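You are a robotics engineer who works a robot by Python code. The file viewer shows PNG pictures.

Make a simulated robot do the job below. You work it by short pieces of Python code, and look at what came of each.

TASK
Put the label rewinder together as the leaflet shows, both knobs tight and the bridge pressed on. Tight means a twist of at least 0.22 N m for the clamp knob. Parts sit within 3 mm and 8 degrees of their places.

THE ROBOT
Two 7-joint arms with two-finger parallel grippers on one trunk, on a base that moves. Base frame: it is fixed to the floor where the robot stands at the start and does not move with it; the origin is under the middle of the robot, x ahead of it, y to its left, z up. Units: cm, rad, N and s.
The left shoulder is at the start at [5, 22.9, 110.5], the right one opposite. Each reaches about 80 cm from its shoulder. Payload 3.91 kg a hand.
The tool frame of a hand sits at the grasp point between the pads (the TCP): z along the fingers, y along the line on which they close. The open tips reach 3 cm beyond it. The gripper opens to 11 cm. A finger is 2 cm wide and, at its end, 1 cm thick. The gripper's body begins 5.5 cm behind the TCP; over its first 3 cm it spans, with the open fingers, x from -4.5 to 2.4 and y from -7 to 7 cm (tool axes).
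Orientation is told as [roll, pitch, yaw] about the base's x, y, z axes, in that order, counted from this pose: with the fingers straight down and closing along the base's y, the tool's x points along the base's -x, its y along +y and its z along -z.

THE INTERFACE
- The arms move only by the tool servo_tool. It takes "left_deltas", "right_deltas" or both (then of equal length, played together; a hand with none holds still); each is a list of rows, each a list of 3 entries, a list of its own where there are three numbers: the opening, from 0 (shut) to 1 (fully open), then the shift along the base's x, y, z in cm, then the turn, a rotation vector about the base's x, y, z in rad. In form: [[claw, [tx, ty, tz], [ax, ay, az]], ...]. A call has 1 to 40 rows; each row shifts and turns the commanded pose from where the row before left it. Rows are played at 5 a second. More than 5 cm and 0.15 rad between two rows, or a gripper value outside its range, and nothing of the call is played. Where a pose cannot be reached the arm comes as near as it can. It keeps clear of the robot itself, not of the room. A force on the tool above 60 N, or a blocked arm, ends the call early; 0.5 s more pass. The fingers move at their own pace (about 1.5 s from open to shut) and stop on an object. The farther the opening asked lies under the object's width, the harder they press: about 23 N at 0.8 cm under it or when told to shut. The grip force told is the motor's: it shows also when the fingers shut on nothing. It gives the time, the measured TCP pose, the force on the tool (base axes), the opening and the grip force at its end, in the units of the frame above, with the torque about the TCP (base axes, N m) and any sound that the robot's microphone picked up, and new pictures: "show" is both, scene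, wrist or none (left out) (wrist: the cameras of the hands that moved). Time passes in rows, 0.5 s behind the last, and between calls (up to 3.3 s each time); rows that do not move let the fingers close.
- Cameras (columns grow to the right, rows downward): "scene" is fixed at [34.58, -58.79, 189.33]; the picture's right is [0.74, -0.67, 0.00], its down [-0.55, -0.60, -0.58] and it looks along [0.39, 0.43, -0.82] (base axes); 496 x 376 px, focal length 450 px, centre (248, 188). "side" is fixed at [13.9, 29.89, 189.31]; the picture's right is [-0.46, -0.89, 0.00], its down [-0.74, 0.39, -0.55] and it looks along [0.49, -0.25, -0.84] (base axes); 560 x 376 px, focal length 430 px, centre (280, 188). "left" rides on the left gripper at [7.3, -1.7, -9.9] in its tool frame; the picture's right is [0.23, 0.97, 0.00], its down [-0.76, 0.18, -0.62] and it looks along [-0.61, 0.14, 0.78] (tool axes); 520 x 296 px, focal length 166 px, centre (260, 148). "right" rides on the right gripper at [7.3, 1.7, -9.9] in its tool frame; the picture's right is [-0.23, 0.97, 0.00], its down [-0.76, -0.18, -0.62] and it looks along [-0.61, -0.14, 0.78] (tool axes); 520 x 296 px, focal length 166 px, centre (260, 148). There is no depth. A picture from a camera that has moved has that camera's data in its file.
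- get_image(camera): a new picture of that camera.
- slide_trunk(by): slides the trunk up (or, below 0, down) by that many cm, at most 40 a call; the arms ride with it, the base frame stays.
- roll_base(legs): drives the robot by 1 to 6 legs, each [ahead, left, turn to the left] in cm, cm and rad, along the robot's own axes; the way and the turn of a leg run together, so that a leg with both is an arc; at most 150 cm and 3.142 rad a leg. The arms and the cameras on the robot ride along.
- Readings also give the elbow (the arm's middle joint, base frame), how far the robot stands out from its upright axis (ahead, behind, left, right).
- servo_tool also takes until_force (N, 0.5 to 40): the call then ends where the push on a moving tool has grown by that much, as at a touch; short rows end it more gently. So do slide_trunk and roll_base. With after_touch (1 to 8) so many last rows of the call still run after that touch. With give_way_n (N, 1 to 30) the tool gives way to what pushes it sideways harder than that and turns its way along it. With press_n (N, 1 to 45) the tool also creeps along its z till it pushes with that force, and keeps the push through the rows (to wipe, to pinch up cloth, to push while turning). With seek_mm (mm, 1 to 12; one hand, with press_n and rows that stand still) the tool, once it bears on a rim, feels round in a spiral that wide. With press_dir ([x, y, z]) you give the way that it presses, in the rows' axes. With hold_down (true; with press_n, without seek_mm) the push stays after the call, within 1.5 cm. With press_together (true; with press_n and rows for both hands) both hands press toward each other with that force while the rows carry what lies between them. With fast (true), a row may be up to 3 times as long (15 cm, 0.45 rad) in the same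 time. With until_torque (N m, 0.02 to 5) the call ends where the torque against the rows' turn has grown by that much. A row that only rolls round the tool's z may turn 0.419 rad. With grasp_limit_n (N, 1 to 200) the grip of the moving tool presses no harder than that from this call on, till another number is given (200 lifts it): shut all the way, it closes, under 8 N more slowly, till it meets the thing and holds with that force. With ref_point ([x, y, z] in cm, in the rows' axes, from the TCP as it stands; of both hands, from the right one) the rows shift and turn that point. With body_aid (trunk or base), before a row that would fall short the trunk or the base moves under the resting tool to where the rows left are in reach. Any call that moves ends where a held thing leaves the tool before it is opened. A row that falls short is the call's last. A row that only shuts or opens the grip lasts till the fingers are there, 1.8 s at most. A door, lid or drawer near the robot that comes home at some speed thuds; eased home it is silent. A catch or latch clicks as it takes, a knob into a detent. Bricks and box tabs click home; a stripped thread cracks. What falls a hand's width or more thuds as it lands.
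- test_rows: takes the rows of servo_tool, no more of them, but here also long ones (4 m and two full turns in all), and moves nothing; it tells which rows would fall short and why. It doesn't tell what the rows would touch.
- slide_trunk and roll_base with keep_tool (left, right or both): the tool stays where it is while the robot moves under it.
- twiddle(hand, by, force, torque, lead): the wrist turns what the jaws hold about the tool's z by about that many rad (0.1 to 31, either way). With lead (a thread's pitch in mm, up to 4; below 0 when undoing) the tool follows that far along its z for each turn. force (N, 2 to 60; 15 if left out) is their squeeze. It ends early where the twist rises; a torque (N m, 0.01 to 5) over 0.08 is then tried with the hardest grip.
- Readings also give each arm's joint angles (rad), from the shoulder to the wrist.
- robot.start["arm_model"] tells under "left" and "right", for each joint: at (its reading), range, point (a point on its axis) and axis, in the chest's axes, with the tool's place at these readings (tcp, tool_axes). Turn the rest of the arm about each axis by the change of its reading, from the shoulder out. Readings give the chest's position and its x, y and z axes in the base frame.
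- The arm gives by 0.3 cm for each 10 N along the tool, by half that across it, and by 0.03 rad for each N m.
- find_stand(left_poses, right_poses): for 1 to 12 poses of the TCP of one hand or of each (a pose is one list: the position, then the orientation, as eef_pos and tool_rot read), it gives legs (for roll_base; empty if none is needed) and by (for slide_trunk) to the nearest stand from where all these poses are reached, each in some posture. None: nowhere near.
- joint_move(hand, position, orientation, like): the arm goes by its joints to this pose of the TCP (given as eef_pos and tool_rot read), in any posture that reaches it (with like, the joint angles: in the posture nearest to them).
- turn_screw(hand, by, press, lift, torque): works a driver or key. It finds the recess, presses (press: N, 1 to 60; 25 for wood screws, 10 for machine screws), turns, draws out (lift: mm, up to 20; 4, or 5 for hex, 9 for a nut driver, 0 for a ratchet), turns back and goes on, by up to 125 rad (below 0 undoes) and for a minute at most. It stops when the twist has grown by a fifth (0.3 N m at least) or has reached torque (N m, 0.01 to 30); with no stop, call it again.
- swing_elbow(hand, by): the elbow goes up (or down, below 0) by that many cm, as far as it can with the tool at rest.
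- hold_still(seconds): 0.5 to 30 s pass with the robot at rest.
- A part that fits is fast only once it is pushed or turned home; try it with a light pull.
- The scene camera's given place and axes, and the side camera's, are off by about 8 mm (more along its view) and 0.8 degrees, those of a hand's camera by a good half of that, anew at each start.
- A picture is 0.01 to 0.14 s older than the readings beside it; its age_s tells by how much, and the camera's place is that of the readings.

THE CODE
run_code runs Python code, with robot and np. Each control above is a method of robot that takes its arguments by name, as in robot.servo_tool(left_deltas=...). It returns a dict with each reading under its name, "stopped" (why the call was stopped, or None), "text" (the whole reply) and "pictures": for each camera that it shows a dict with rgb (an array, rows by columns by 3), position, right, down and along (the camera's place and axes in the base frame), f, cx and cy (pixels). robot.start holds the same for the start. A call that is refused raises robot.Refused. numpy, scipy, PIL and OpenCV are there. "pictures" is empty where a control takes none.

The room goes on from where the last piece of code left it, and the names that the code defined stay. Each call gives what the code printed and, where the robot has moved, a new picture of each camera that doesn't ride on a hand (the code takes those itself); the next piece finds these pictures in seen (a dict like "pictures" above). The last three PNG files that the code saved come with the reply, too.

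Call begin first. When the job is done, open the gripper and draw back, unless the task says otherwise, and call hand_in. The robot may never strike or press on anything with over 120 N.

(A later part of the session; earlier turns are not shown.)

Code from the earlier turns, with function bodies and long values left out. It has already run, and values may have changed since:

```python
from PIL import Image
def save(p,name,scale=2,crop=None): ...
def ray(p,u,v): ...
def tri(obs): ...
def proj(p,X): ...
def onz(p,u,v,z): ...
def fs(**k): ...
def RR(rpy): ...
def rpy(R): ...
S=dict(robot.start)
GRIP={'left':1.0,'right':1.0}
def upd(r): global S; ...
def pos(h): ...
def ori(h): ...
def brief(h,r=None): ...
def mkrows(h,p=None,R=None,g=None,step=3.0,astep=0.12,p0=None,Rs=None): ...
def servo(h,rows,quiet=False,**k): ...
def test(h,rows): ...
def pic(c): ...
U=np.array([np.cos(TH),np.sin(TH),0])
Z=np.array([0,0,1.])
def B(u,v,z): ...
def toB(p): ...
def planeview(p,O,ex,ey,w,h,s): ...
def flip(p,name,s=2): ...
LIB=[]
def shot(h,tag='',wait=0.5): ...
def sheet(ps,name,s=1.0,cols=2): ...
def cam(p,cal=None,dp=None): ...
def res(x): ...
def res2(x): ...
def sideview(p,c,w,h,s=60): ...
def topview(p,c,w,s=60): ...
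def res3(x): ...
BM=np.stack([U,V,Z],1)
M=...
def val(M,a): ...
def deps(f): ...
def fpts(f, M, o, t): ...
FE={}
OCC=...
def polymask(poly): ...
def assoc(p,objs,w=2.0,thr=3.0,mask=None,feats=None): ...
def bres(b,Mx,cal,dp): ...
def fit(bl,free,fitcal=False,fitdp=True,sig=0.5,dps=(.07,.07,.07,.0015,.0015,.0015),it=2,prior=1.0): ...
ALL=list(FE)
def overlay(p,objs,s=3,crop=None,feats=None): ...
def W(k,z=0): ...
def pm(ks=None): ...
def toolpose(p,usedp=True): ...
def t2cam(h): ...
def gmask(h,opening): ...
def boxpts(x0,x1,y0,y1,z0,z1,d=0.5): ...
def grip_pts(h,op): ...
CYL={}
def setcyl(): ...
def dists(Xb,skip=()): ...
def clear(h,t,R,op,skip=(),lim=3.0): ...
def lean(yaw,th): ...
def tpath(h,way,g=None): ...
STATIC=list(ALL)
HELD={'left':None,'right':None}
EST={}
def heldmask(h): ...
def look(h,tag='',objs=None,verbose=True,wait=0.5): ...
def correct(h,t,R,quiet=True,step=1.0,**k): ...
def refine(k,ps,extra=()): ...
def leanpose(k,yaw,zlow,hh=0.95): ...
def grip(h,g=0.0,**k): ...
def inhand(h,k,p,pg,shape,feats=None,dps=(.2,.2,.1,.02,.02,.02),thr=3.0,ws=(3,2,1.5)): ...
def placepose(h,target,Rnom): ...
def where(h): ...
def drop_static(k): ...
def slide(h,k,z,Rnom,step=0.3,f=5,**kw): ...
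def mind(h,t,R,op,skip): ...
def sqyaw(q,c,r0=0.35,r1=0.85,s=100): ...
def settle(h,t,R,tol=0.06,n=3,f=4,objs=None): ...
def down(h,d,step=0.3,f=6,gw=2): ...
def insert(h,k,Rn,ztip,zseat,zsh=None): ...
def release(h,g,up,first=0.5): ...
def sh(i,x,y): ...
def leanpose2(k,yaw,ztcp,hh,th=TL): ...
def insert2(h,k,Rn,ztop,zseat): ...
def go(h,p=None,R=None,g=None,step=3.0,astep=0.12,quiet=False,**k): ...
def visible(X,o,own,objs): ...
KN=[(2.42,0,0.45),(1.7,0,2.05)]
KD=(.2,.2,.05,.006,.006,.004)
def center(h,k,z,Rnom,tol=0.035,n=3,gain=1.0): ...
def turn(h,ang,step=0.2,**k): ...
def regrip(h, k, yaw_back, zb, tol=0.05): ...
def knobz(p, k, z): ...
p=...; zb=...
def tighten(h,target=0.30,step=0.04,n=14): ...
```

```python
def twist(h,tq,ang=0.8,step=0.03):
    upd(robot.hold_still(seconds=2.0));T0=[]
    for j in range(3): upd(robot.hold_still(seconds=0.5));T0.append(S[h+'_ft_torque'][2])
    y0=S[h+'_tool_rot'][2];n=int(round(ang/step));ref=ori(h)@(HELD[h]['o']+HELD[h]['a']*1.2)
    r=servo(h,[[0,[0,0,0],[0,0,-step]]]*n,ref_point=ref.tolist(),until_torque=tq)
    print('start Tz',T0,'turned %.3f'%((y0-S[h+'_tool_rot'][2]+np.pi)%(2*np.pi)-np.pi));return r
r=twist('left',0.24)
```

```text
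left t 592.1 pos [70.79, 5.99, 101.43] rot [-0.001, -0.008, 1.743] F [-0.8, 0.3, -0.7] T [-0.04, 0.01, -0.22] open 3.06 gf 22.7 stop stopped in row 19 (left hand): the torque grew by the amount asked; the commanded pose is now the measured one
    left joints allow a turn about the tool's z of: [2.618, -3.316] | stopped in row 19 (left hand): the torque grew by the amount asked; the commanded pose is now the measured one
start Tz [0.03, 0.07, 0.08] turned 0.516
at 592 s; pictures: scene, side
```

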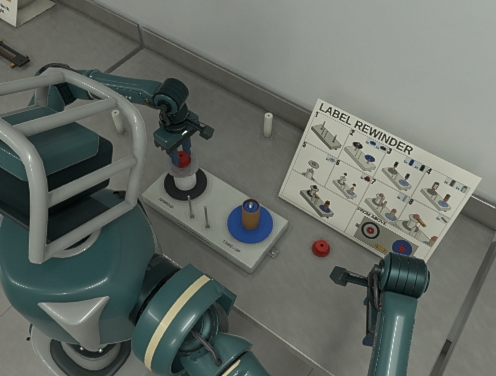

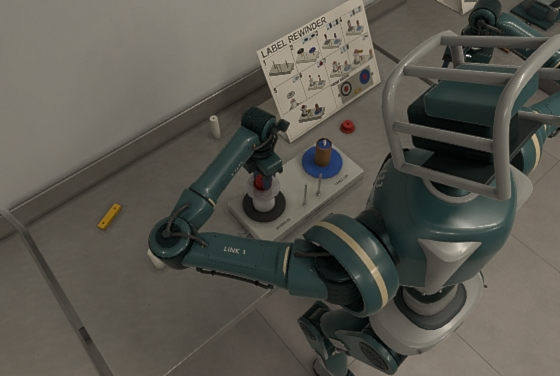

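```python
p=look('left');brief('left');print(where('left'))
grip('left',0.42);p2=look('left');print(knobz(p2,'unw',97.75))
sheet([overlay(q,[],5,(190,110,330,240)) for q in (p,p2)],'a.png',1,2)
```

```text
look 185 n 105 md 0.12 dp [ 0.01 -0.03 -0.  ] tcpB [ 70.56  -8.25 101.43] rpy [ 0.002 -0.008  1.747] ['0', '1', 'pin1', 'unw']
left t 592.7 pos [70.79, 5.99, 101.43] rot [0.0, -0.007, 1.748] F [-0.5, 0.4, 0.0] T [0.04, -0.01, -0.19] open 3.06 gf 22.9 stop None
(array([70.531, -8.297, 97.834]), array([ 0.005, -0.006,  1.   ]), 0.847)
left t 593.2 pos [70.79, 5.99, 101.43] rot [0.0, -0.007, 1.748] F [-0.1, -0.5, -0.2] T [-0.02, -0.01, -0.01] open 4.57 gf 0.1 stop None
    left joints allow a turn about the tool's z of: [2.618, -3.316]
look 186 n 105 md 0.12 dp [ 0.01 -0.04 -0.  ] tcpB [ 70.56  -8.25 101.42] rpy [ 0.002 -0.008  1.748] ['0', '1', 'pin1', 'unw']
97.82759653647045
at 594 s; pictures: scene, side, a.png
```

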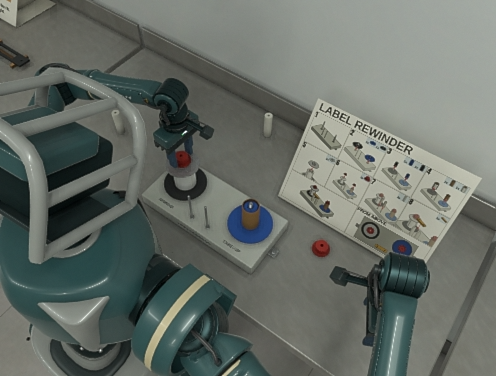

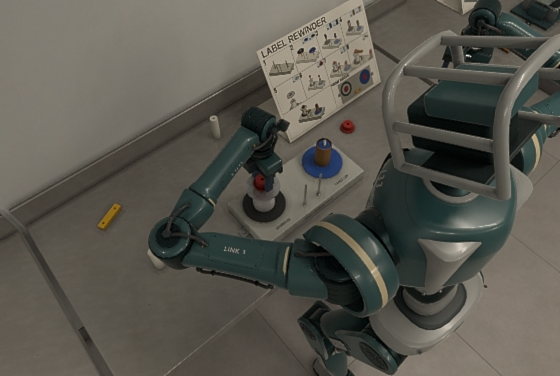

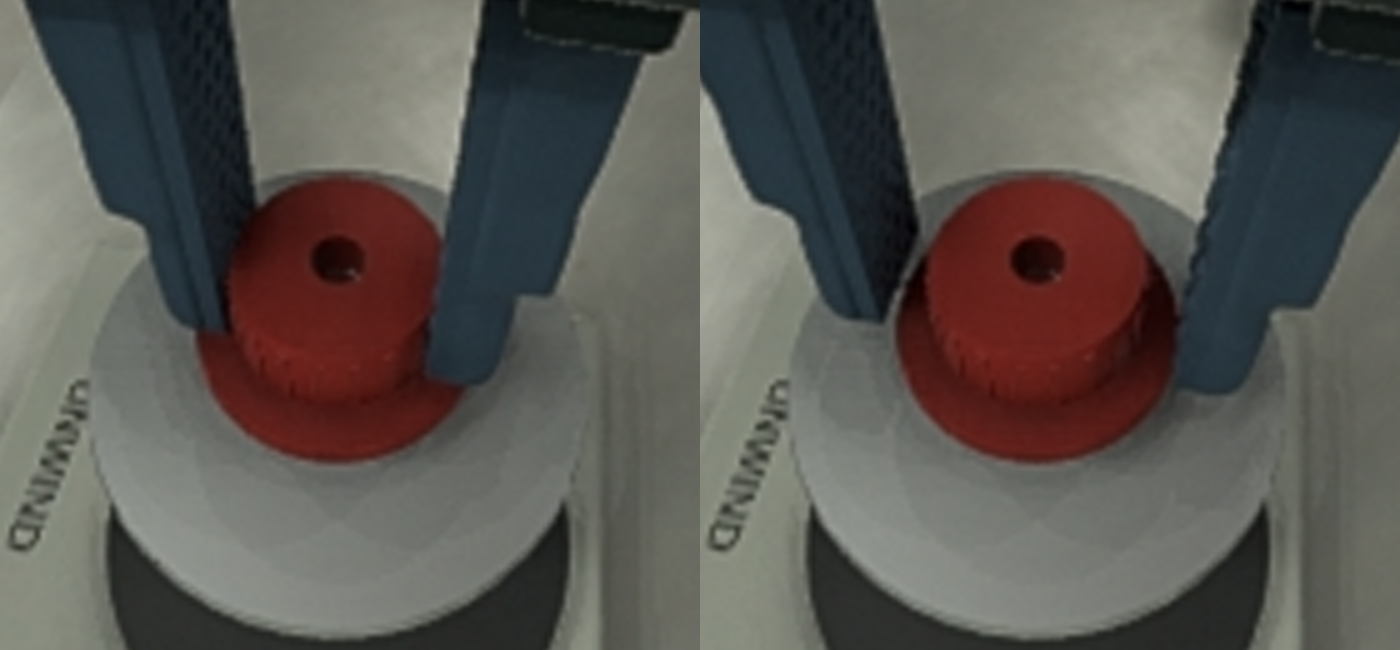

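```python
r=upd(robot.twiddle(hand='left',by=1.5,force=20,torque=0.32,lead=1.25));brief('left',r)
p=look('left');print(knobz(p,'unw',97.75))
sheet([overlay(q,[],5,(190,110,330,240)) for q in (p2,p)],'a.png',1,2)
```

```text
left t 604.7 pos [70.79, 6.0, 101.42] rot [0.002, -0.008, 1.575] F [0.1, 0.7, 0.2] T [0.01, 0.0, 0.02] open 4.77 gf 0.0 stop the twist at the wrist rose to the torque asked for
    fingers rolled: 0.017 | strokes: 2 | stopped: the twist at the wrist rose to the torque asked for
look 187 n 63 md 0.12 dp [-0.03 -0.01  0.  ] tcpB [ 70.56  -8.23 101.4 ] rpy [ 0.002 -0.008  1.576] ['0', '1', 'unw']
97.83247209126793
at 605 s; pictures: scene, side, a.png
```

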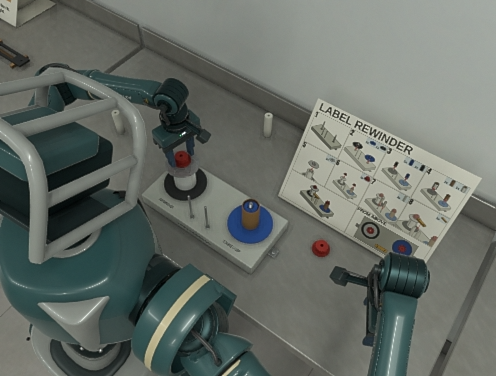

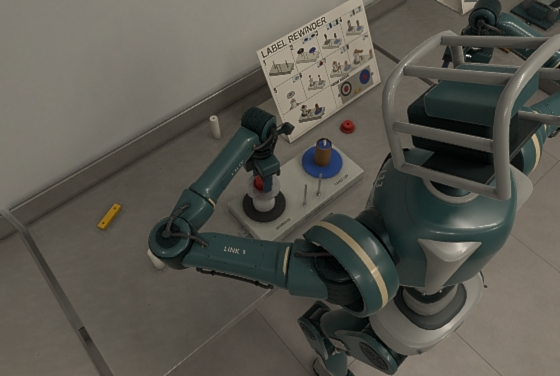

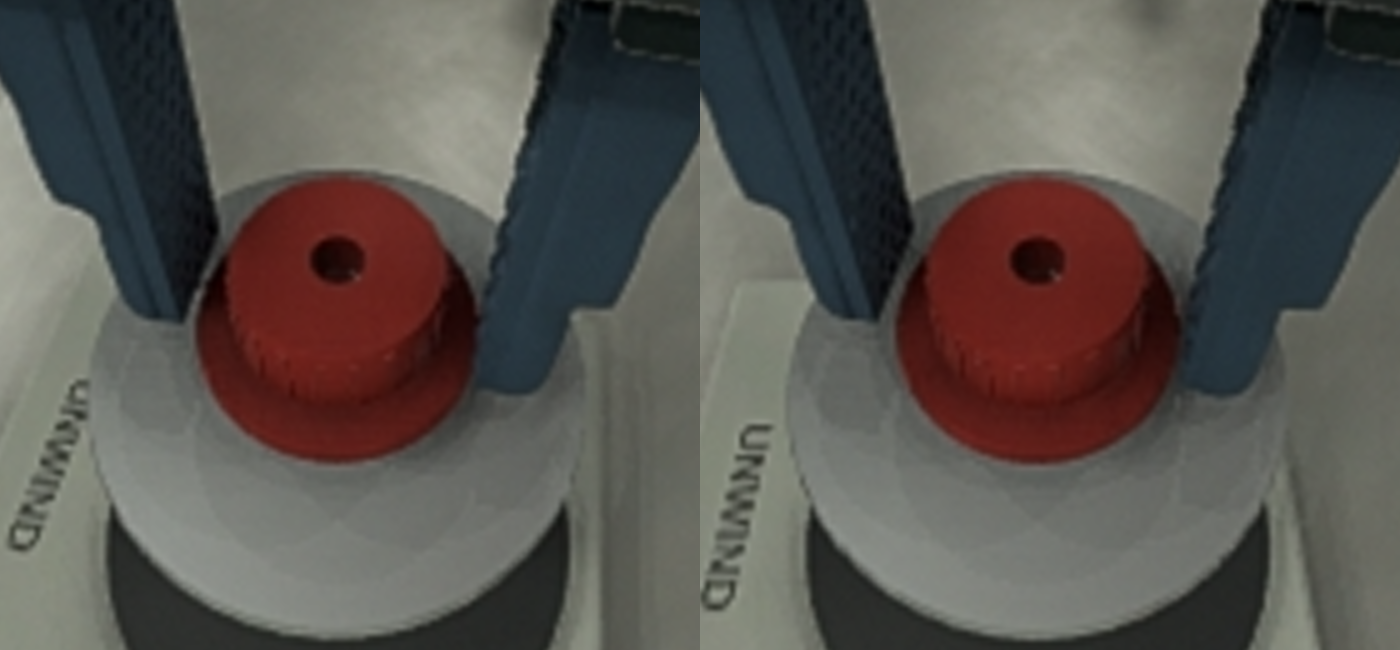

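```python
GRIP['left']=0.5
release('left',0.5,7)
go('left',B(70,10,108),[0,0,1.2],quiet=True)
M['uk_z']=99.85;M['uk_zb']=97.81
FE['unw']=[('circ','unw','kn_r','uk_z','full'),('circ','unw','kn_h','uk_z','full')]
CYL['unw_k']=(M['unw_u'],M['unw_v'],2.4,97.6,99.9)
YW=-1.0
t=W('knob2',87.17)
print(clear('right',t,[0,0,YW],5.5,skip=('knob2',),lim=5))
for yw in(-0.4,-0.7,-1.3,-2.2): print(yw,clear('right',t,[0,0,yw],5.5,skip=('knob2',),lim=5))
```

```text
[(0.57, 'fing', 'table'), (2.46, 'fing', 'leaf'), (3.26, 'body', 'leaf'), (4.55, 'back', 'leaf')]
-0.4 [(0.57, 'fing', 'table'), (3.4, 'fing', 'leaf'), (3.68, 'body', 'leaf'), (4.57, 'back', 'leaf')]
-0.7 [(0.57, 'fing', 'table'), (2.77, 'fing', 'leaf'), (3.16, 'body', 'leaf'), (4.22, 'back', 'leaf')]
-1.3 [(0.57, 'fing', 'table'), (2.5, 'fing', 'leaf'), (3.99, 'body', 'leaf')]
-2.2 [(0.57, 'fing', 'table'), (2.8, 'cam', 'leaf'), (3.06, 'fing', 'leaf'), (4.67, 'body', 'leaf')]
at 611 s; pictures: scene, side
```

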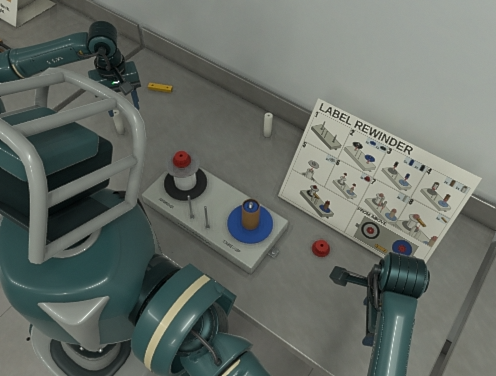

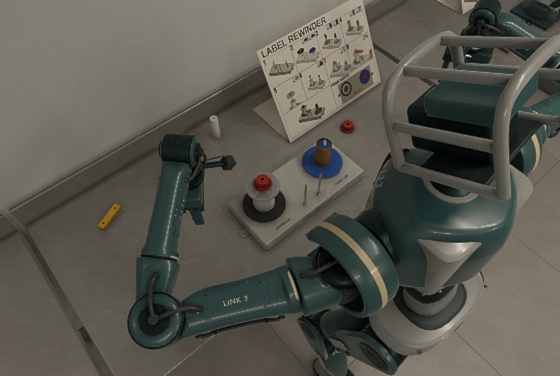

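```python
YW=-0.3
go('right',t+[0,0,17],[0,0,YW],g=0.5,quiet=True);p1=look('right')
go('right',t+[0,0,4],[0,0,YW],step=2,quiet=True);p2=look('right')
refine('knob2',[p1,p2,LIB[0],LIB[1],LIB[2],LIB[4],LIB[61]])
t=W('knob2',87.17)
p=settle('right',t+[0,0,0.6],[0,0,YW],tol=0.1,n=1)
p=settle('right',t,[0,0,YW],tol=0.05,n=2,f=3)
grip('right',0.0);pg=look('right',objs=[k for k in STATIC if k!='knob2']);drop_static('knob2')
inhand('right','knob2',pg,pg,KN,dps=KD)
servo('right',[[0,[0,0,0.5],[0,0,0]]]*4+[[0,(2*Z-0.4*U).tolist(),[0,0,0]]]*8,quiet=True)
p=look('right');v=inhand('right','knob2',p,pg,KN,dps=KD)
Rn=RR([0,0,0.2]);t,R=placepose('right',W('tu',100),Rn)
go('right',t+[0,0,0.5],R,step=2);p=look('right');v=inhand('right','knob2',p,pg,KN,dps=KD);print(where('right'),M['tu_u'],M['tu_v'])
sheet([overlay(p,STATIC,2),overlay(v,['knob2'],2)],'a.png',1,1);print(S['right_joint angles'])
```

```text
look 188 n 48 md 0.12 dp [ 0.   -0.04 -0.01] tcpB [ 78.08 -48.26 104.13] rpy [ 0.001 -0.001 -0.301] ['knob2']
look 189 n 69 md 0.12 dp [-0.03 -0.05 -0.  ] tcpB [ 77.92 -48.25  91.31] rpy [ 0.001 -0.001 -0.303] ['knob2']
knob2 {'knob2_u': (78.039, 0.009), 'knob2_v': (-48.196, 0.01)}
settle err [ 0.08   0.018 -0.099] rpy [ 0.001 -0.    -0.302] md
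settle err [0.079 0.027 0.011] rpy [ 0.    -0.003 -0.291] md
settle err [-0.095 -0.021  0.005] rpy [ 0.005  0.008 -0.302] md
right t 621.7 pos [85.93, -31.71, 87.16] rot [0.003, 0.007, -0.302] F [0.0, 0.1, 0.2] T [-0.03, -0.01, -0.02] open 3.29 gf 22.8 stop None
    right joints allow a turn about the tool's z of: [4.887, -1.047]
look 193 n 0 md 0.00 dp [0. 0. 0.] tcpB [ 77.95 -48.13  87.14] rpy [ 0.005  0.008 -0.302] []
inhand knob2 n 56 md 0.12 dp [ 0.04   0.005  0.026 -0.001 -0.     0.   ] o [-0.098 -0.045  3.568] a [ 0.008  0.004 -1.   ]
look 194 n 13 md 0.12 dp [ 0.   -0.01 -0.  ] tcpB [ 74.75 -48.06 105.04] rpy [-0.001  0.01  -0.301] ['1', 'tu']
inhand knob2 n 55 md 0.12 dp [ 0.03   0.01   0.031 -0.002  0.     0.   ] o [-0.11  -0.047  3.573] a [ 0.008  0.004 -1.   ]
right t 628.0 pos [75.55, -15.58, 104.27] rot [0.009, 0.007, 0.196] F [0.9, 0.4, -0.4] T [0.01, 0.02, -0.03] open 3.29 gf 23.2 stop None
    right joints allow a turn about the tool's z of: [5.236, -1.222]
look 195 n 195 md 0.13 dp [-0.07 -0.06  0.01] tcpB [ 70.88 -30.34 104.26] rpy [0.009 0.008 0.197] ['0', '1', '2', 'pin2', 'tu', 'unw']
inhand knob2 n 55 md 0.14 dp [ 0.046  0.002  0.027 -0.001 -0.     0.   ] o [-0.092 -0.044  3.569] a [ 0.008  0.004 -1.   ]
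(array([ 70.946, -30.355, 100.686]), array([ 0.   , -0.005,  1.   ]), 0.498) 70.8831815702947 -30.251458604970864
[1.698, 0.553, -1.571, 1.92, -1.438, 1.588, -1.766]
at 628 s; pictures: scene, side, a.png
```

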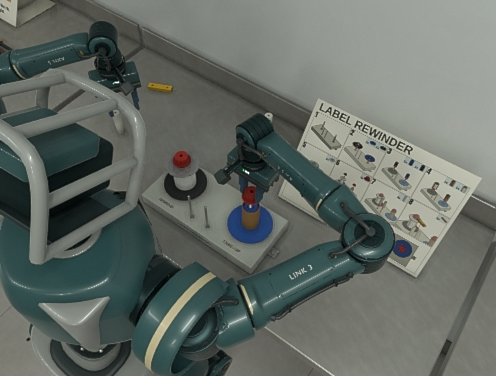

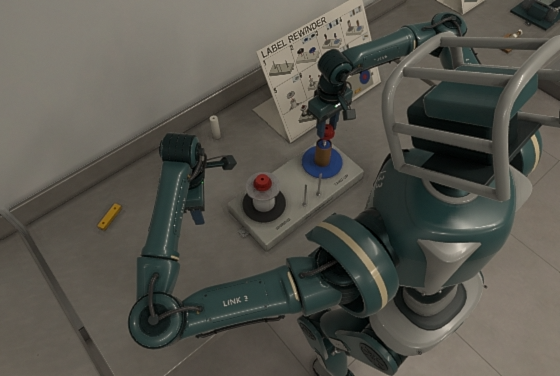

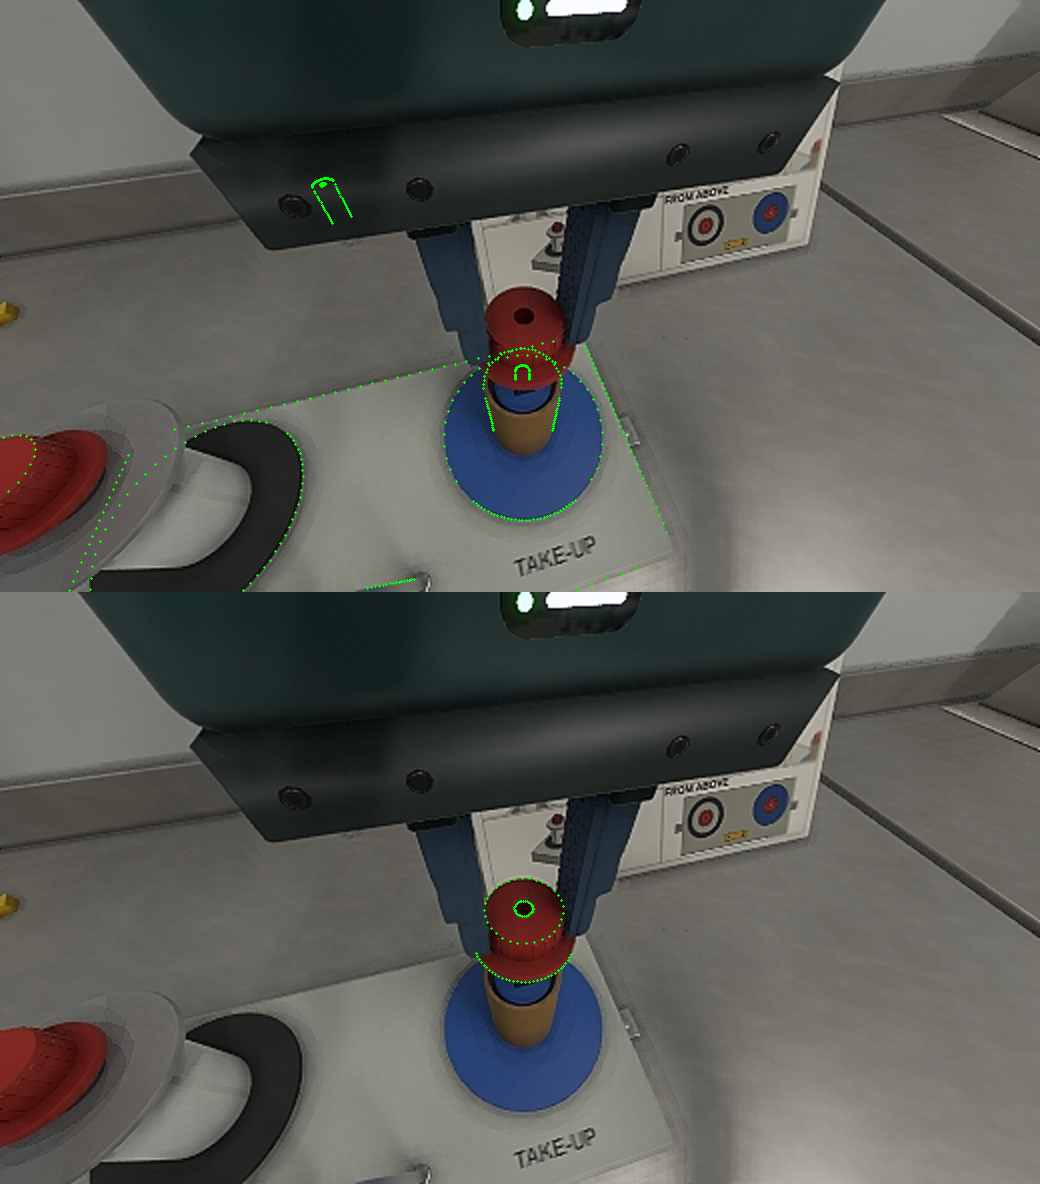

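```python
Rn=RR([0,0,0.2])
p=center('right','tu',98.0,Rn,tol=0.045,n=5)
r,p=down('right',1.6,0.08,f=3,gw=0)
z=where('right')[0][2]
if z<97.0:
    r,p=turn('right',2.3,press_n=4,until_torque=0.15)
    if not r['stopped']: r,p=turn('right',2.3,press_n=4,until_torque=0.15)
    r=servo('right',[[0,[0,0,0.06],[0,0,0]]]*7+[[0,[0,0,0],[0,0,0]]]*3,until_force=8);p=look('right');print(where('right'),S['right_wrist_force'])
sheet([overlay(p,[],3,(130,90,400,270))],'a.png',1,1)
```

```text
center err [-0.06  -0.121] z 97.90 axis [-0.005  0.002] yaw 0.505 [-0.3, -0.3, -1.2]
center err [ 0.015 -0.057] z 98.01 axis [-0.006  0.002] yaw 0.505 [-0.7, -0.3, -0.9]
center err [-0.053  0.027] z 98.00 axis [-0.006  0.002] yaw 0.505 [-0.5, 0.3, 0.1]
center err [ 0.1   -0.003] z 97.97 axis [-0.006  0.002] yaw 0.506 [0.8, 0.7, -0.9]
center err [-0.064  0.027] z 97.96 axis [-0.007  0.002] yaw 0.505 [0.5, 0.3, 0.0]
right t 639.3 pos [75.32, -15.61, 100.42] rot [0.001, 0.001, 0.201] F [1.3, 0.1, 1.4] T [-0.03, -0.02, -0.04] open 3.27 gf 22.7 stop stopped in row 17 (right hand): the force on the tool changed by as much as was asked; the commanded pose now lies on the row's line, as far along as the tool got
    right joints allow a turn about the tool's z of: [4.712, -1.222] | stopped in row 17 (right hand): the force on the tool changed by as much as was asked; the commanded pose now lies on the row's line, as far along as the tool got
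down -> (array([ 70.849, -30.285,  96.862]), array([-0.008,  0.003,  1.   ]), 0.505) F [0.7, -0.9, 0.7] T [-0.01, 0.0, -0.01]
right t 642.6 pos [75.56, -15.45, 100.47] rot [0.002, -0.001, -2.102] F [0.5, -0.4, 5.5] T [-0.02, 0.04, 0.05] open 3.27 gf 23.4 stop None
    right joints allow a turn about the tool's z of: [2.443, -3.491]
turn -> (array([ 70.872, -30.244,  96.825]), array([0.005, 0.005, 1.   ]), -1.8) F [0.1, -1.1, 4.5] T [-0.02, 0.05, 0.07]
right t 645.9 pos [75.61, -15.72, 100.28] rot [0.0, 0.003, 1.885] F [1.7, -2.7, 3.2] T [-0.01, 0.02, 0.03] open 3.27 gf 23.3 stop None
    right joints allow a turn about the tool's z of: [0.175, -5.76]
turn -> (array([ 70.855, -30.273,  96.763]), array([-0.003, -0.006,  1.   ]), 2.182) F [1.7, -2.3, 3.8] T [0.03, 0.03, 0.0]
right t 648.5 pos [75.61, -15.72, 100.28] rot [0.001, 0.001, 1.883] F [3.6, 1.9, -5.3] T [0.04, -0.04, -0.02] open 3.27 gf 23.5 stop None
    right joints allow a turn about the tool's z of: [0.175, -5.76]
look 204 n 166 md 0.11 dp [-0.12 -0.05  0.  ] tcpB [ 70.82 -30.34 100.34] rpy [-0.     0.003  1.884] ['0', '1', 'pin2', 'roller2', 'tu', 'unw']
(array([ 70.854, -30.259,  96.77 ]), array([-0.004, -0.005,  1.   ]), 2.186) [3.4, 1.7, -6.0]
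at 649 s; pictures: scene, side, a.png
```

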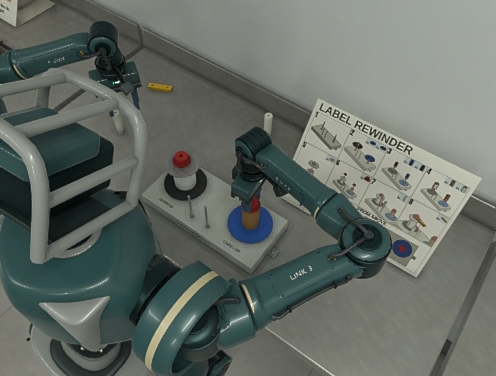

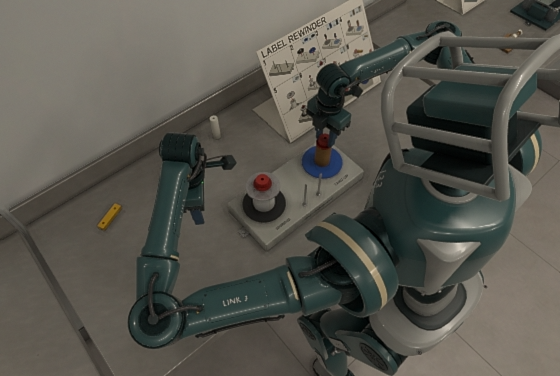

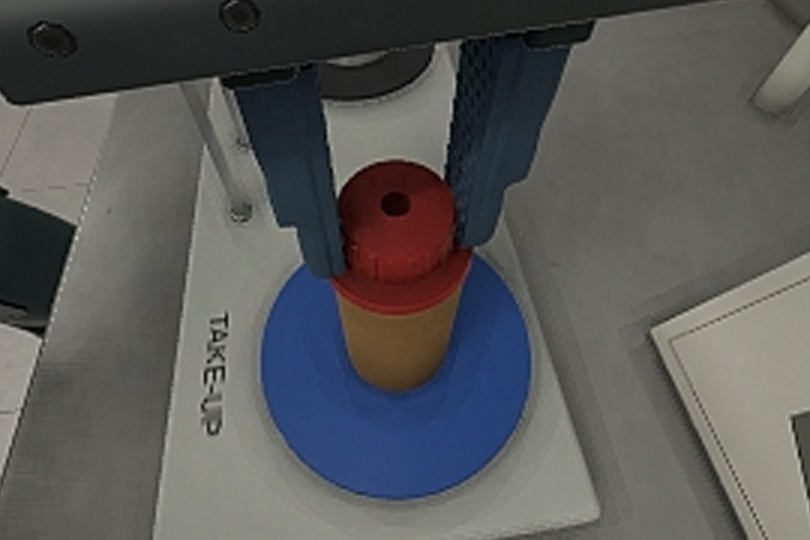

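```python
servo('right',[[0,[0,0,-0.1],[0,0,0]]]*2,quiet=True)
zb=knobz(p,'tu',96.75);print('zb',zb)
for i in range(7):
    p=regrip('right','tu',4.6,zb-0.04)
    r,p=turn('right',4.6,step=0.2,press_n=3,until_torque=0.12);zb=knobz(p,'tu',zb-0.1);print('zb',zb)
    if r['stopped']: break
sheet([overlay(p,[],3,(130,90,400,270))],'a.png',1,1)
```

```text
zb 96.74544464141313
regrip err [-0.016 -0.04   0.011] o [-0.012  0.01   3.618] open 3.31 F [-0.7, 2.5, 0.7]
right t 662.2 pos [75.48, -15.6, 100.23] rot [-0.005, 0.0, 1.885] F [-0.1, 0.9, 2.8] T [-0.04, 0.03, 0.06] open 3.31 gf 23.2 stop None
    right joints allow a turn about the tool's z of: [0.175, -5.76]
turn -> (array([ 70.804, -30.264,  96.622]), array([-0.002,  0.001,  1.   ]), 2.184) F [1.6, 2.1, 2.1] T [-0.01, -0.03, 0.06]
zb 96.65851144479201
regrip err [ 0.02  -0.011  0.014] o [0.061 0.002 3.523] open 3.26 F [0.4, 0.4, -0.5]
right t 676.8 pos [75.63, -15.53, 100.13] rot [-0.004, 0.002, 1.879] F [2.8, 2.0, 2.9] T [0.0, 0.01, 0.03] open 3.26 gf 22.9 stop None
    right joints allow a turn about the tool's z of: [0.175, -5.76]
turn -> (array([ 70.828, -30.254,  96.551]), array([ 0.   , -0.001,  1.   ]), 2.182) F [3.0, 2.5, 3.6] T [-0.07, 0.03, 0.02]
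zb 96.57255121989292
regrip err [-0.09   0.001 -0.044] o [-0.074  0.001  3.596] open 3.12 F [0.3, 0.2, 0.8]
right t 691.6 pos [75.55, -15.6, 100.1] rot [-0.001, -0.001, 1.877] F [-0.2, 0.1, 2.7] T [0.0, 0.0, 0.01] open 3.07 gf 23.3 stop None
    right joints allow a turn about the tool's z of: [0.175, -5.76]
turn -> (array([ 70.821, -30.246,  96.46 ]), array([0.001, 0.   , 1.   ]), 2.179) F [-0.1, -1.0, 2.2] T [-0.01, 0.0, 0.0]
zb 96.52853714372348
regrip err [0.015 0.015 0.077] o [ 0.015 -0.01   3.698] open 3.14 F [-0.5, 0.7, 0.8]
right t 704.9 pos [75.46, -15.5, 100.27] rot [0.0, 0.003, 1.879] F [0.6, 0.3, 2.6] T [-0.04, 0.06, 0.04] open 3.13 gf 23.2 stop None
    right joints allow a turn about the tool's z of: [0.175, -5.76]
turn -> (array([ 70.819, -30.237,  96.396]), array([0.006, 0.006, 1.   ]), 2.18) F [0.1, 0.2, 1.6] T [0.03, 0.04, 0.03]
zb 96.41122254333999
regrip err [ 0.073 -0.011  0.007] o [0.079 0.003 3.624] open 3.22 F [-0.4, 0.4, 0.0]
right t 717.3 pos [75.35, -15.6, 99.93] rot [-0.005, -0.001, -2.406] F [0.8, 1.1, 1.3] T [-0.02, -0.01, 0.04] open 3.23 gf 23.2 stop stopped in row 15 (right hand): the torque grew by the amount asked; the commanded pose is now the measured one
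    right joints allow a turn about the tool's z of: [2.094, -3.84] | stopped in row 15 (right hand): the torque grew by the amount asked; the commanded pose is now the measured one
turn -> (array([ 70.877, -30.308,  96.292]), array([-0.   ,  0.001,  1.   ]), -2.106) F [0.6, 0.6, 0.9] T [0.0, -0.01, 0.03]
zb 96.34613510227389
at 718 s; pictures: scene, side, a.png
```

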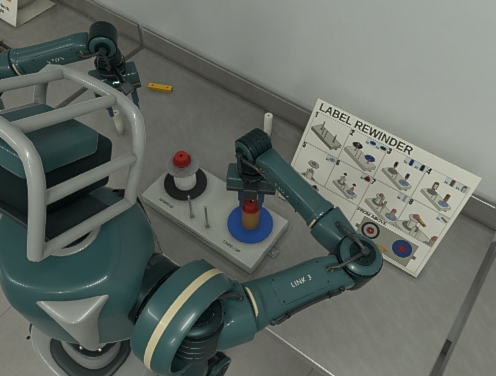

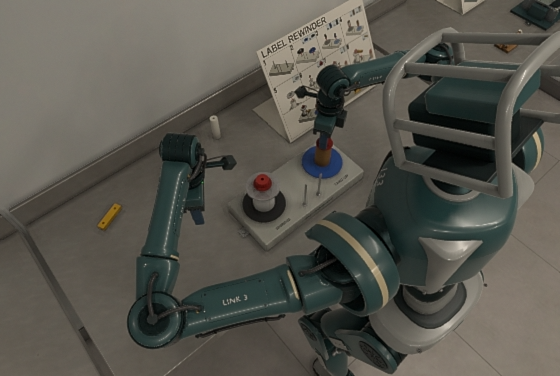

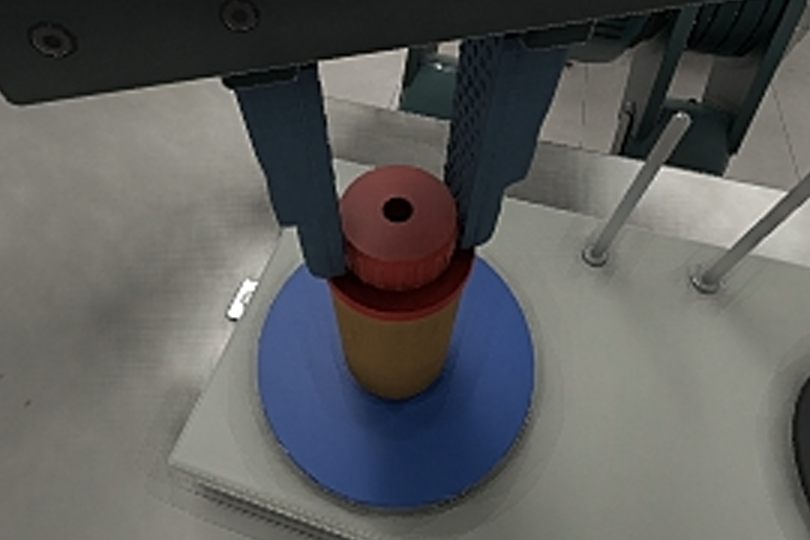

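```python
r=upd(robot.twiddle(hand='right',by=2.0,force=20,torque=0.32,lead=1.25));brief('right',r)
p=look('right');print(knobz(p,'tu',96.3))
sheet([overlay(p,[],3,(130,90,400,270))],'a.png',1,1)
```

```text
right t 728.3 pos [75.33, -15.57, 99.94] rot [-0.004, -0.002, -2.652] F [-0.2, -0.6, -0.3] T [0.01, 0.03, 0.01] open 5.02 gf 0.1 stop the twist at the wrist rose to the torque asked for
    fingers rolled: 0.192 | strokes: 2 | stopped: the twist at the wrist rose to the torque asked for
look 233 n 229 md 0.11 dp [ 0.07 -0.1  -0.04] tcpB [ 70.8  -30.33  99.94] rpy [-0.001 -0.001 -2.654] ['0', '2', '3', 'pin1', 'pin2', 'tu', 'unw']
96.3737481367725
at 729 s; pictures: scene, side, a.png
```

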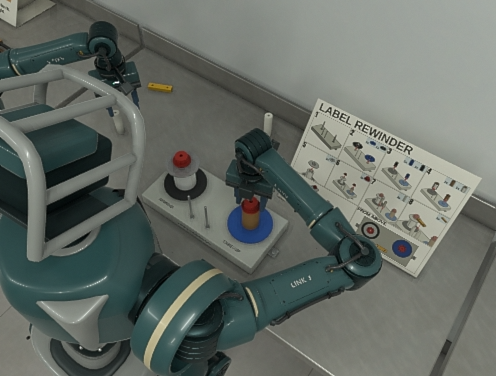

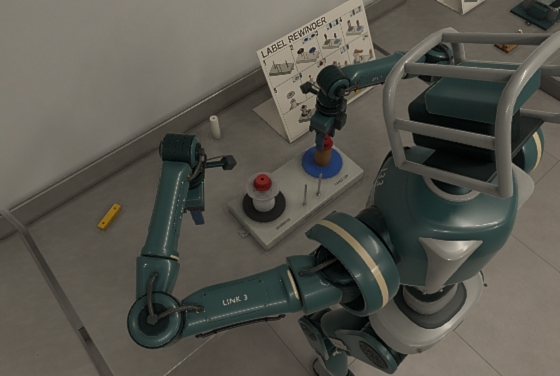

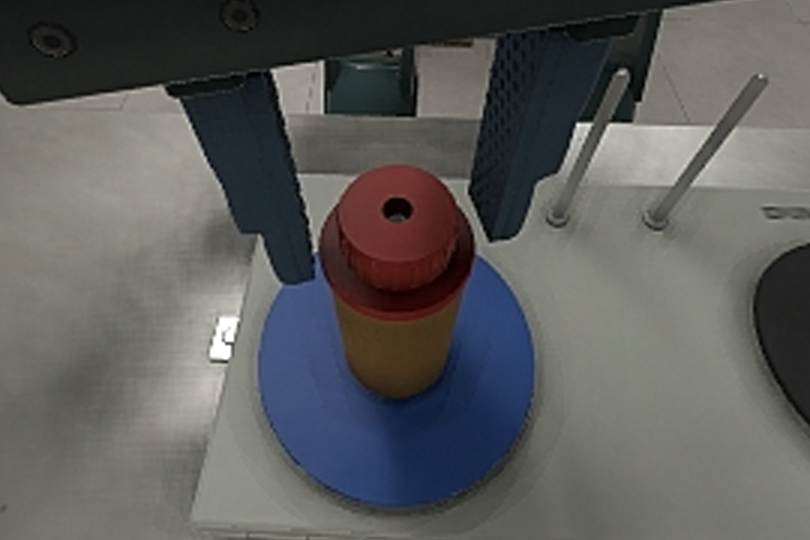

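```python
GRIP['right']=0.46
grip('right',0.0,quiet=True);grip('right',0.0);pa=look('right',verbose=False)
for i in range(5):
    r=servo('right',[[0,[0,0,0],[0,0,-0.012]]]*3,quiet=True);T=S['right_ft_torque'][2];y=S['right_tool_rot'][2]
    upd(robot.hold_still(seconds=0.5));print(i,'yaw',y,'Tz end',T,'0.5 s later',S['right_ft_torque'][2],'open',S['right_opening'],S['right_wrist_force'])
    if T>0.3: break
pb=look('right',verbose=False)
sheet([overlay(q,[],7,(215,130,320,215)) for q in (pa,pb)],'a.png',1,2)
```

```text
right t 729.9 pos [75.33, -15.57, 99.94] rot [-0.004, -0.002, -2.652] F [-0.2, 0.1, -0.5] T [0.0, 0.03, -0.02] open 3.19 gf 23.5 stop None
    right joints allow a turn about the tool's z of: [1.92, -4.014]
0 yaw -2.668 Tz end 0.55 0.5 s later 0.38 open 3.19 [0.6, -0.1, -0.2]
at 732 s; pictures: scene, side, a.png
```

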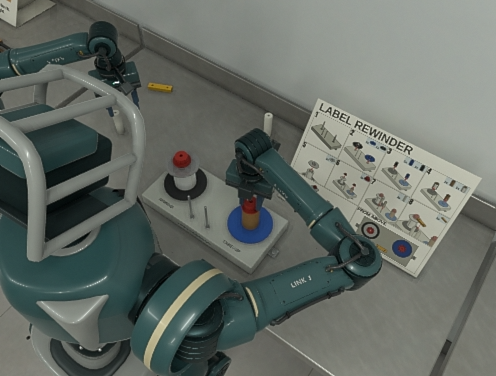

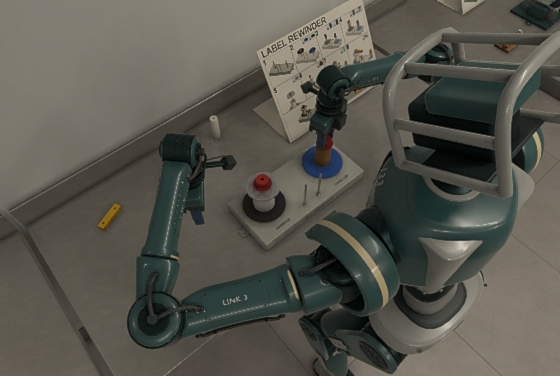

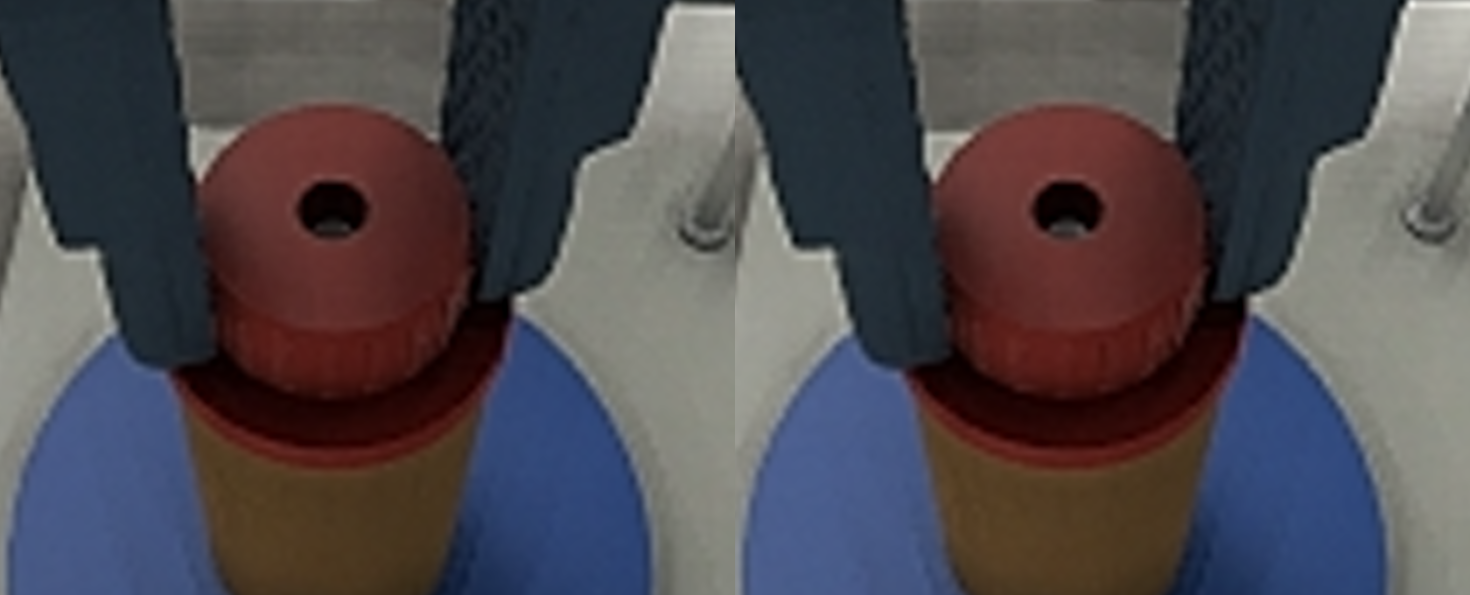

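```python
print([l for l in r['text'].split('\n') if not l.startswith(('left_','right_'))])
release('right',0.5,7)
go('right',B(68,-45,108),[0,0,-1.6],quiet=True)
go('right',B(60,-64,108),[0,0,-0.9],quiet=True)
M['tk_z']=98.39
FE['tu']=[('side','tu','core_R',89.0,95.0),('circ','tu','kn_r','tk_z','full'),('circ','tu','kn_h','tk_z','full')]
CYL['tu_k']=(M['tu_u'],M['tu_v'],2.4,96.2,98.4);OCC['tu_m']=('kn_R',88.0,97.5)
go('left',W('unw',106),[0,0,1.3],g=0.45,quiet=True);look('left')
p=settle('left',W('unw',101.4),[0,0,1.3],tol=0.08,n=3)
grip('left',0.0,quiet=True);grip('left',0.0)
for i in range(5):
    r=servo('left',[[0,[0,0,0],[0,0,-0.007]]]*2,quiet=True);T=S['left_ft_torque'][2];y=S['left_tool_rot'][2]
    print(i,'yaw',y,'Tz end',T,'open',S['left_opening'],S['left_wrist_force'],[l for l in r['text'].split('\n') if not l.startswith(('left_','right_','time','trunk','robot','stands','chest'))])
    if T>0.28: break
grip('left',0.45)
```

```text
['time_s: 731.3', "right joints allow a turn about the tool's z of: [1.92, -4.014]", 'trunk travel left (down, up): [-41.5, 8.8]', 'robot x, y, heading: [34.57, -15.81, 0.197]', 'stands out: [50.1, 29.5, 58.0, 43.2]', 'chest position: [34.5, -15.55, 119.44]', 'chest axes: [[0.9797, 0.2007, -0.0001], [-0.2007, 0.9797, 0.0], [0.0001, 0.0, 1.0]]']
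look 236 n 172 md 0.12 dp [0.01 0.05 0.  ] tcpB [ 70.52  -8.39 105.79] rpy [0.002 0.001 1.293] ['0', '1', '3', 'roller2', 'unw']
settle err [-0.105  0.186  0.179] rpy [ 0.001 -0.     1.302] md
settle err [-0.067 -0.039 -0.029] rpy [ 0.001 -0.     1.302] md
left t 748.2 pos [70.75, 5.96, 101.32] rot [-0.007, 0.002, 1.303] F [3.3, -0.4, -0.4] T [0.08, -0.01, 0.0] open 3.28 gf 22.8 stop None
    left joints allow a turn about the tool's z of: [2.269, -3.665]
0 yaw 1.303 Tz end 0.22 open 3.28 [0.5, 0.2, 0.5] ["left joints allow a turn about the tool's z of: [2.094, -3.665]"]
1 yaw 1.291 Tz end 0.31 open 3.28 [-2.1, -0.5, 0.4] ["left joints allow a turn about the tool's z of: [2.094, -3.665]"]
left t 749.9 pos [70.77, 5.9, 101.31] rot [-0.009, 0.002, 1.275] F [0.5, 0.2, -0.1] T [0.02, 0.01, 0.0] open 4.96 gf 0.0 stop None
    left joints allow a turn about the tool's z of: [2.094, -3.665]
at 750 s; pictures: scene, side
```

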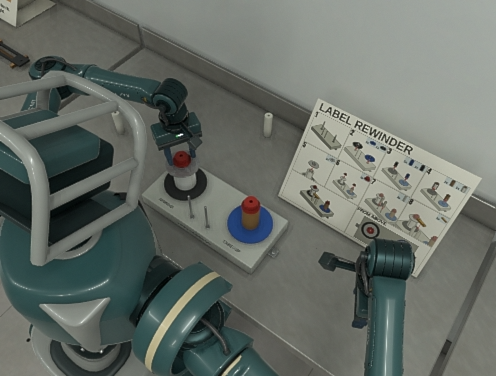

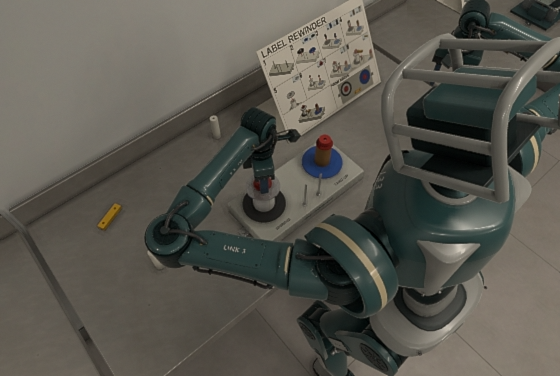

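```python
release('left',0.45,7)
ps=[]
for yw,tt in((1.77,B(63.4,-13,104.5)),(1.0,B(66,-18,104.5)),(2.6,B(62,-17,104.5))):
    go('left',tt+[0,0,1],[0,0,yw],quiet=True);ps.append(look('left'))
ps+=[LIB[i] for i in(233,47,61,40,57,13,14,4)]
for w in(2,1.5):
    bl=sum([assoc(p,p.get('objs',ALL) if p['id']>233 else ['pin1','pin2'],w) for p in ps],[]);print(fit(bl,['pin1_u','pin1_v','pin2_u','pin2_v','pin_r'],fitdp=False)[:2]);pm(['pin1_u','pin1_v','pin2_u','pin2_v','pin_r'])
ims=[sideview(p,W(k,96.6),2.4,4,100) for p,k in((LIB[233],'pin1'),(LIB[233],'pin2'),(LIB[47],'pin1'),(LIB[96],'pin2'),(LIB[104],'pin1'),(LIB[22],'pin2'))]
ims2=[sideview(p,W(k,88.2),2.4,4,100) for p,k in((LIB[233],'pin1'),(LIB[233],'pin2'),(LIB[47],'pin1'),(LIB[98],'pin2'),(LIB[61],'pin1'),(LIB[61],'pin2'))]
Image.fromarray(np.vstack([np.hstack(ims),np.hstack(ims2)])).save('a.png')
sheet([overlay(p,STATIC,2) for p in ps[:2]],'b.png',1,1)
```

```text
look 239 n 123 md 0.12 dp [ 0.01 -0.05  0.05] tcpB [ 63.23 -12.93 105.57] rpy [-0.002 -0.001  1.767] ['0', '1', '3', 'pin1', 'unw']
look 240 n 216 md 0.15 dp [-0.04 -0.01  0.01] tcpB [ 66.13 -18.   105.62] rpy [ 0.008 -0.003  1.002] ['0', '1', 'pin1', 'pin2', 'roller2', 'tu', 'unw']
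look 241 n 200 md 0.14 dp [0.02 0.06 0.01] tcpB [ 61.86 -16.93 105.52] rpy [-0.003 -0.     2.602] ['0', '3', 'pin1', 'pin2', 'roller1', 'unw']
(945, 0.12499999997116512)
{'pin1_u': 63.34, 'pin1_v': -16.768, 'pin2_u': 63.429, 'pin2_v': -21.969, 'pin_r': 0.291}
(945, 0.12499999996833172)
{'pin1_u': 63.34, 'pin1_v': -16.768, 'pin2_u': 63.429, 'pin2_v': -21.969, 'pin_r': 0.291}
at 761 s; pictures: scene, side, a.png, b.png
```

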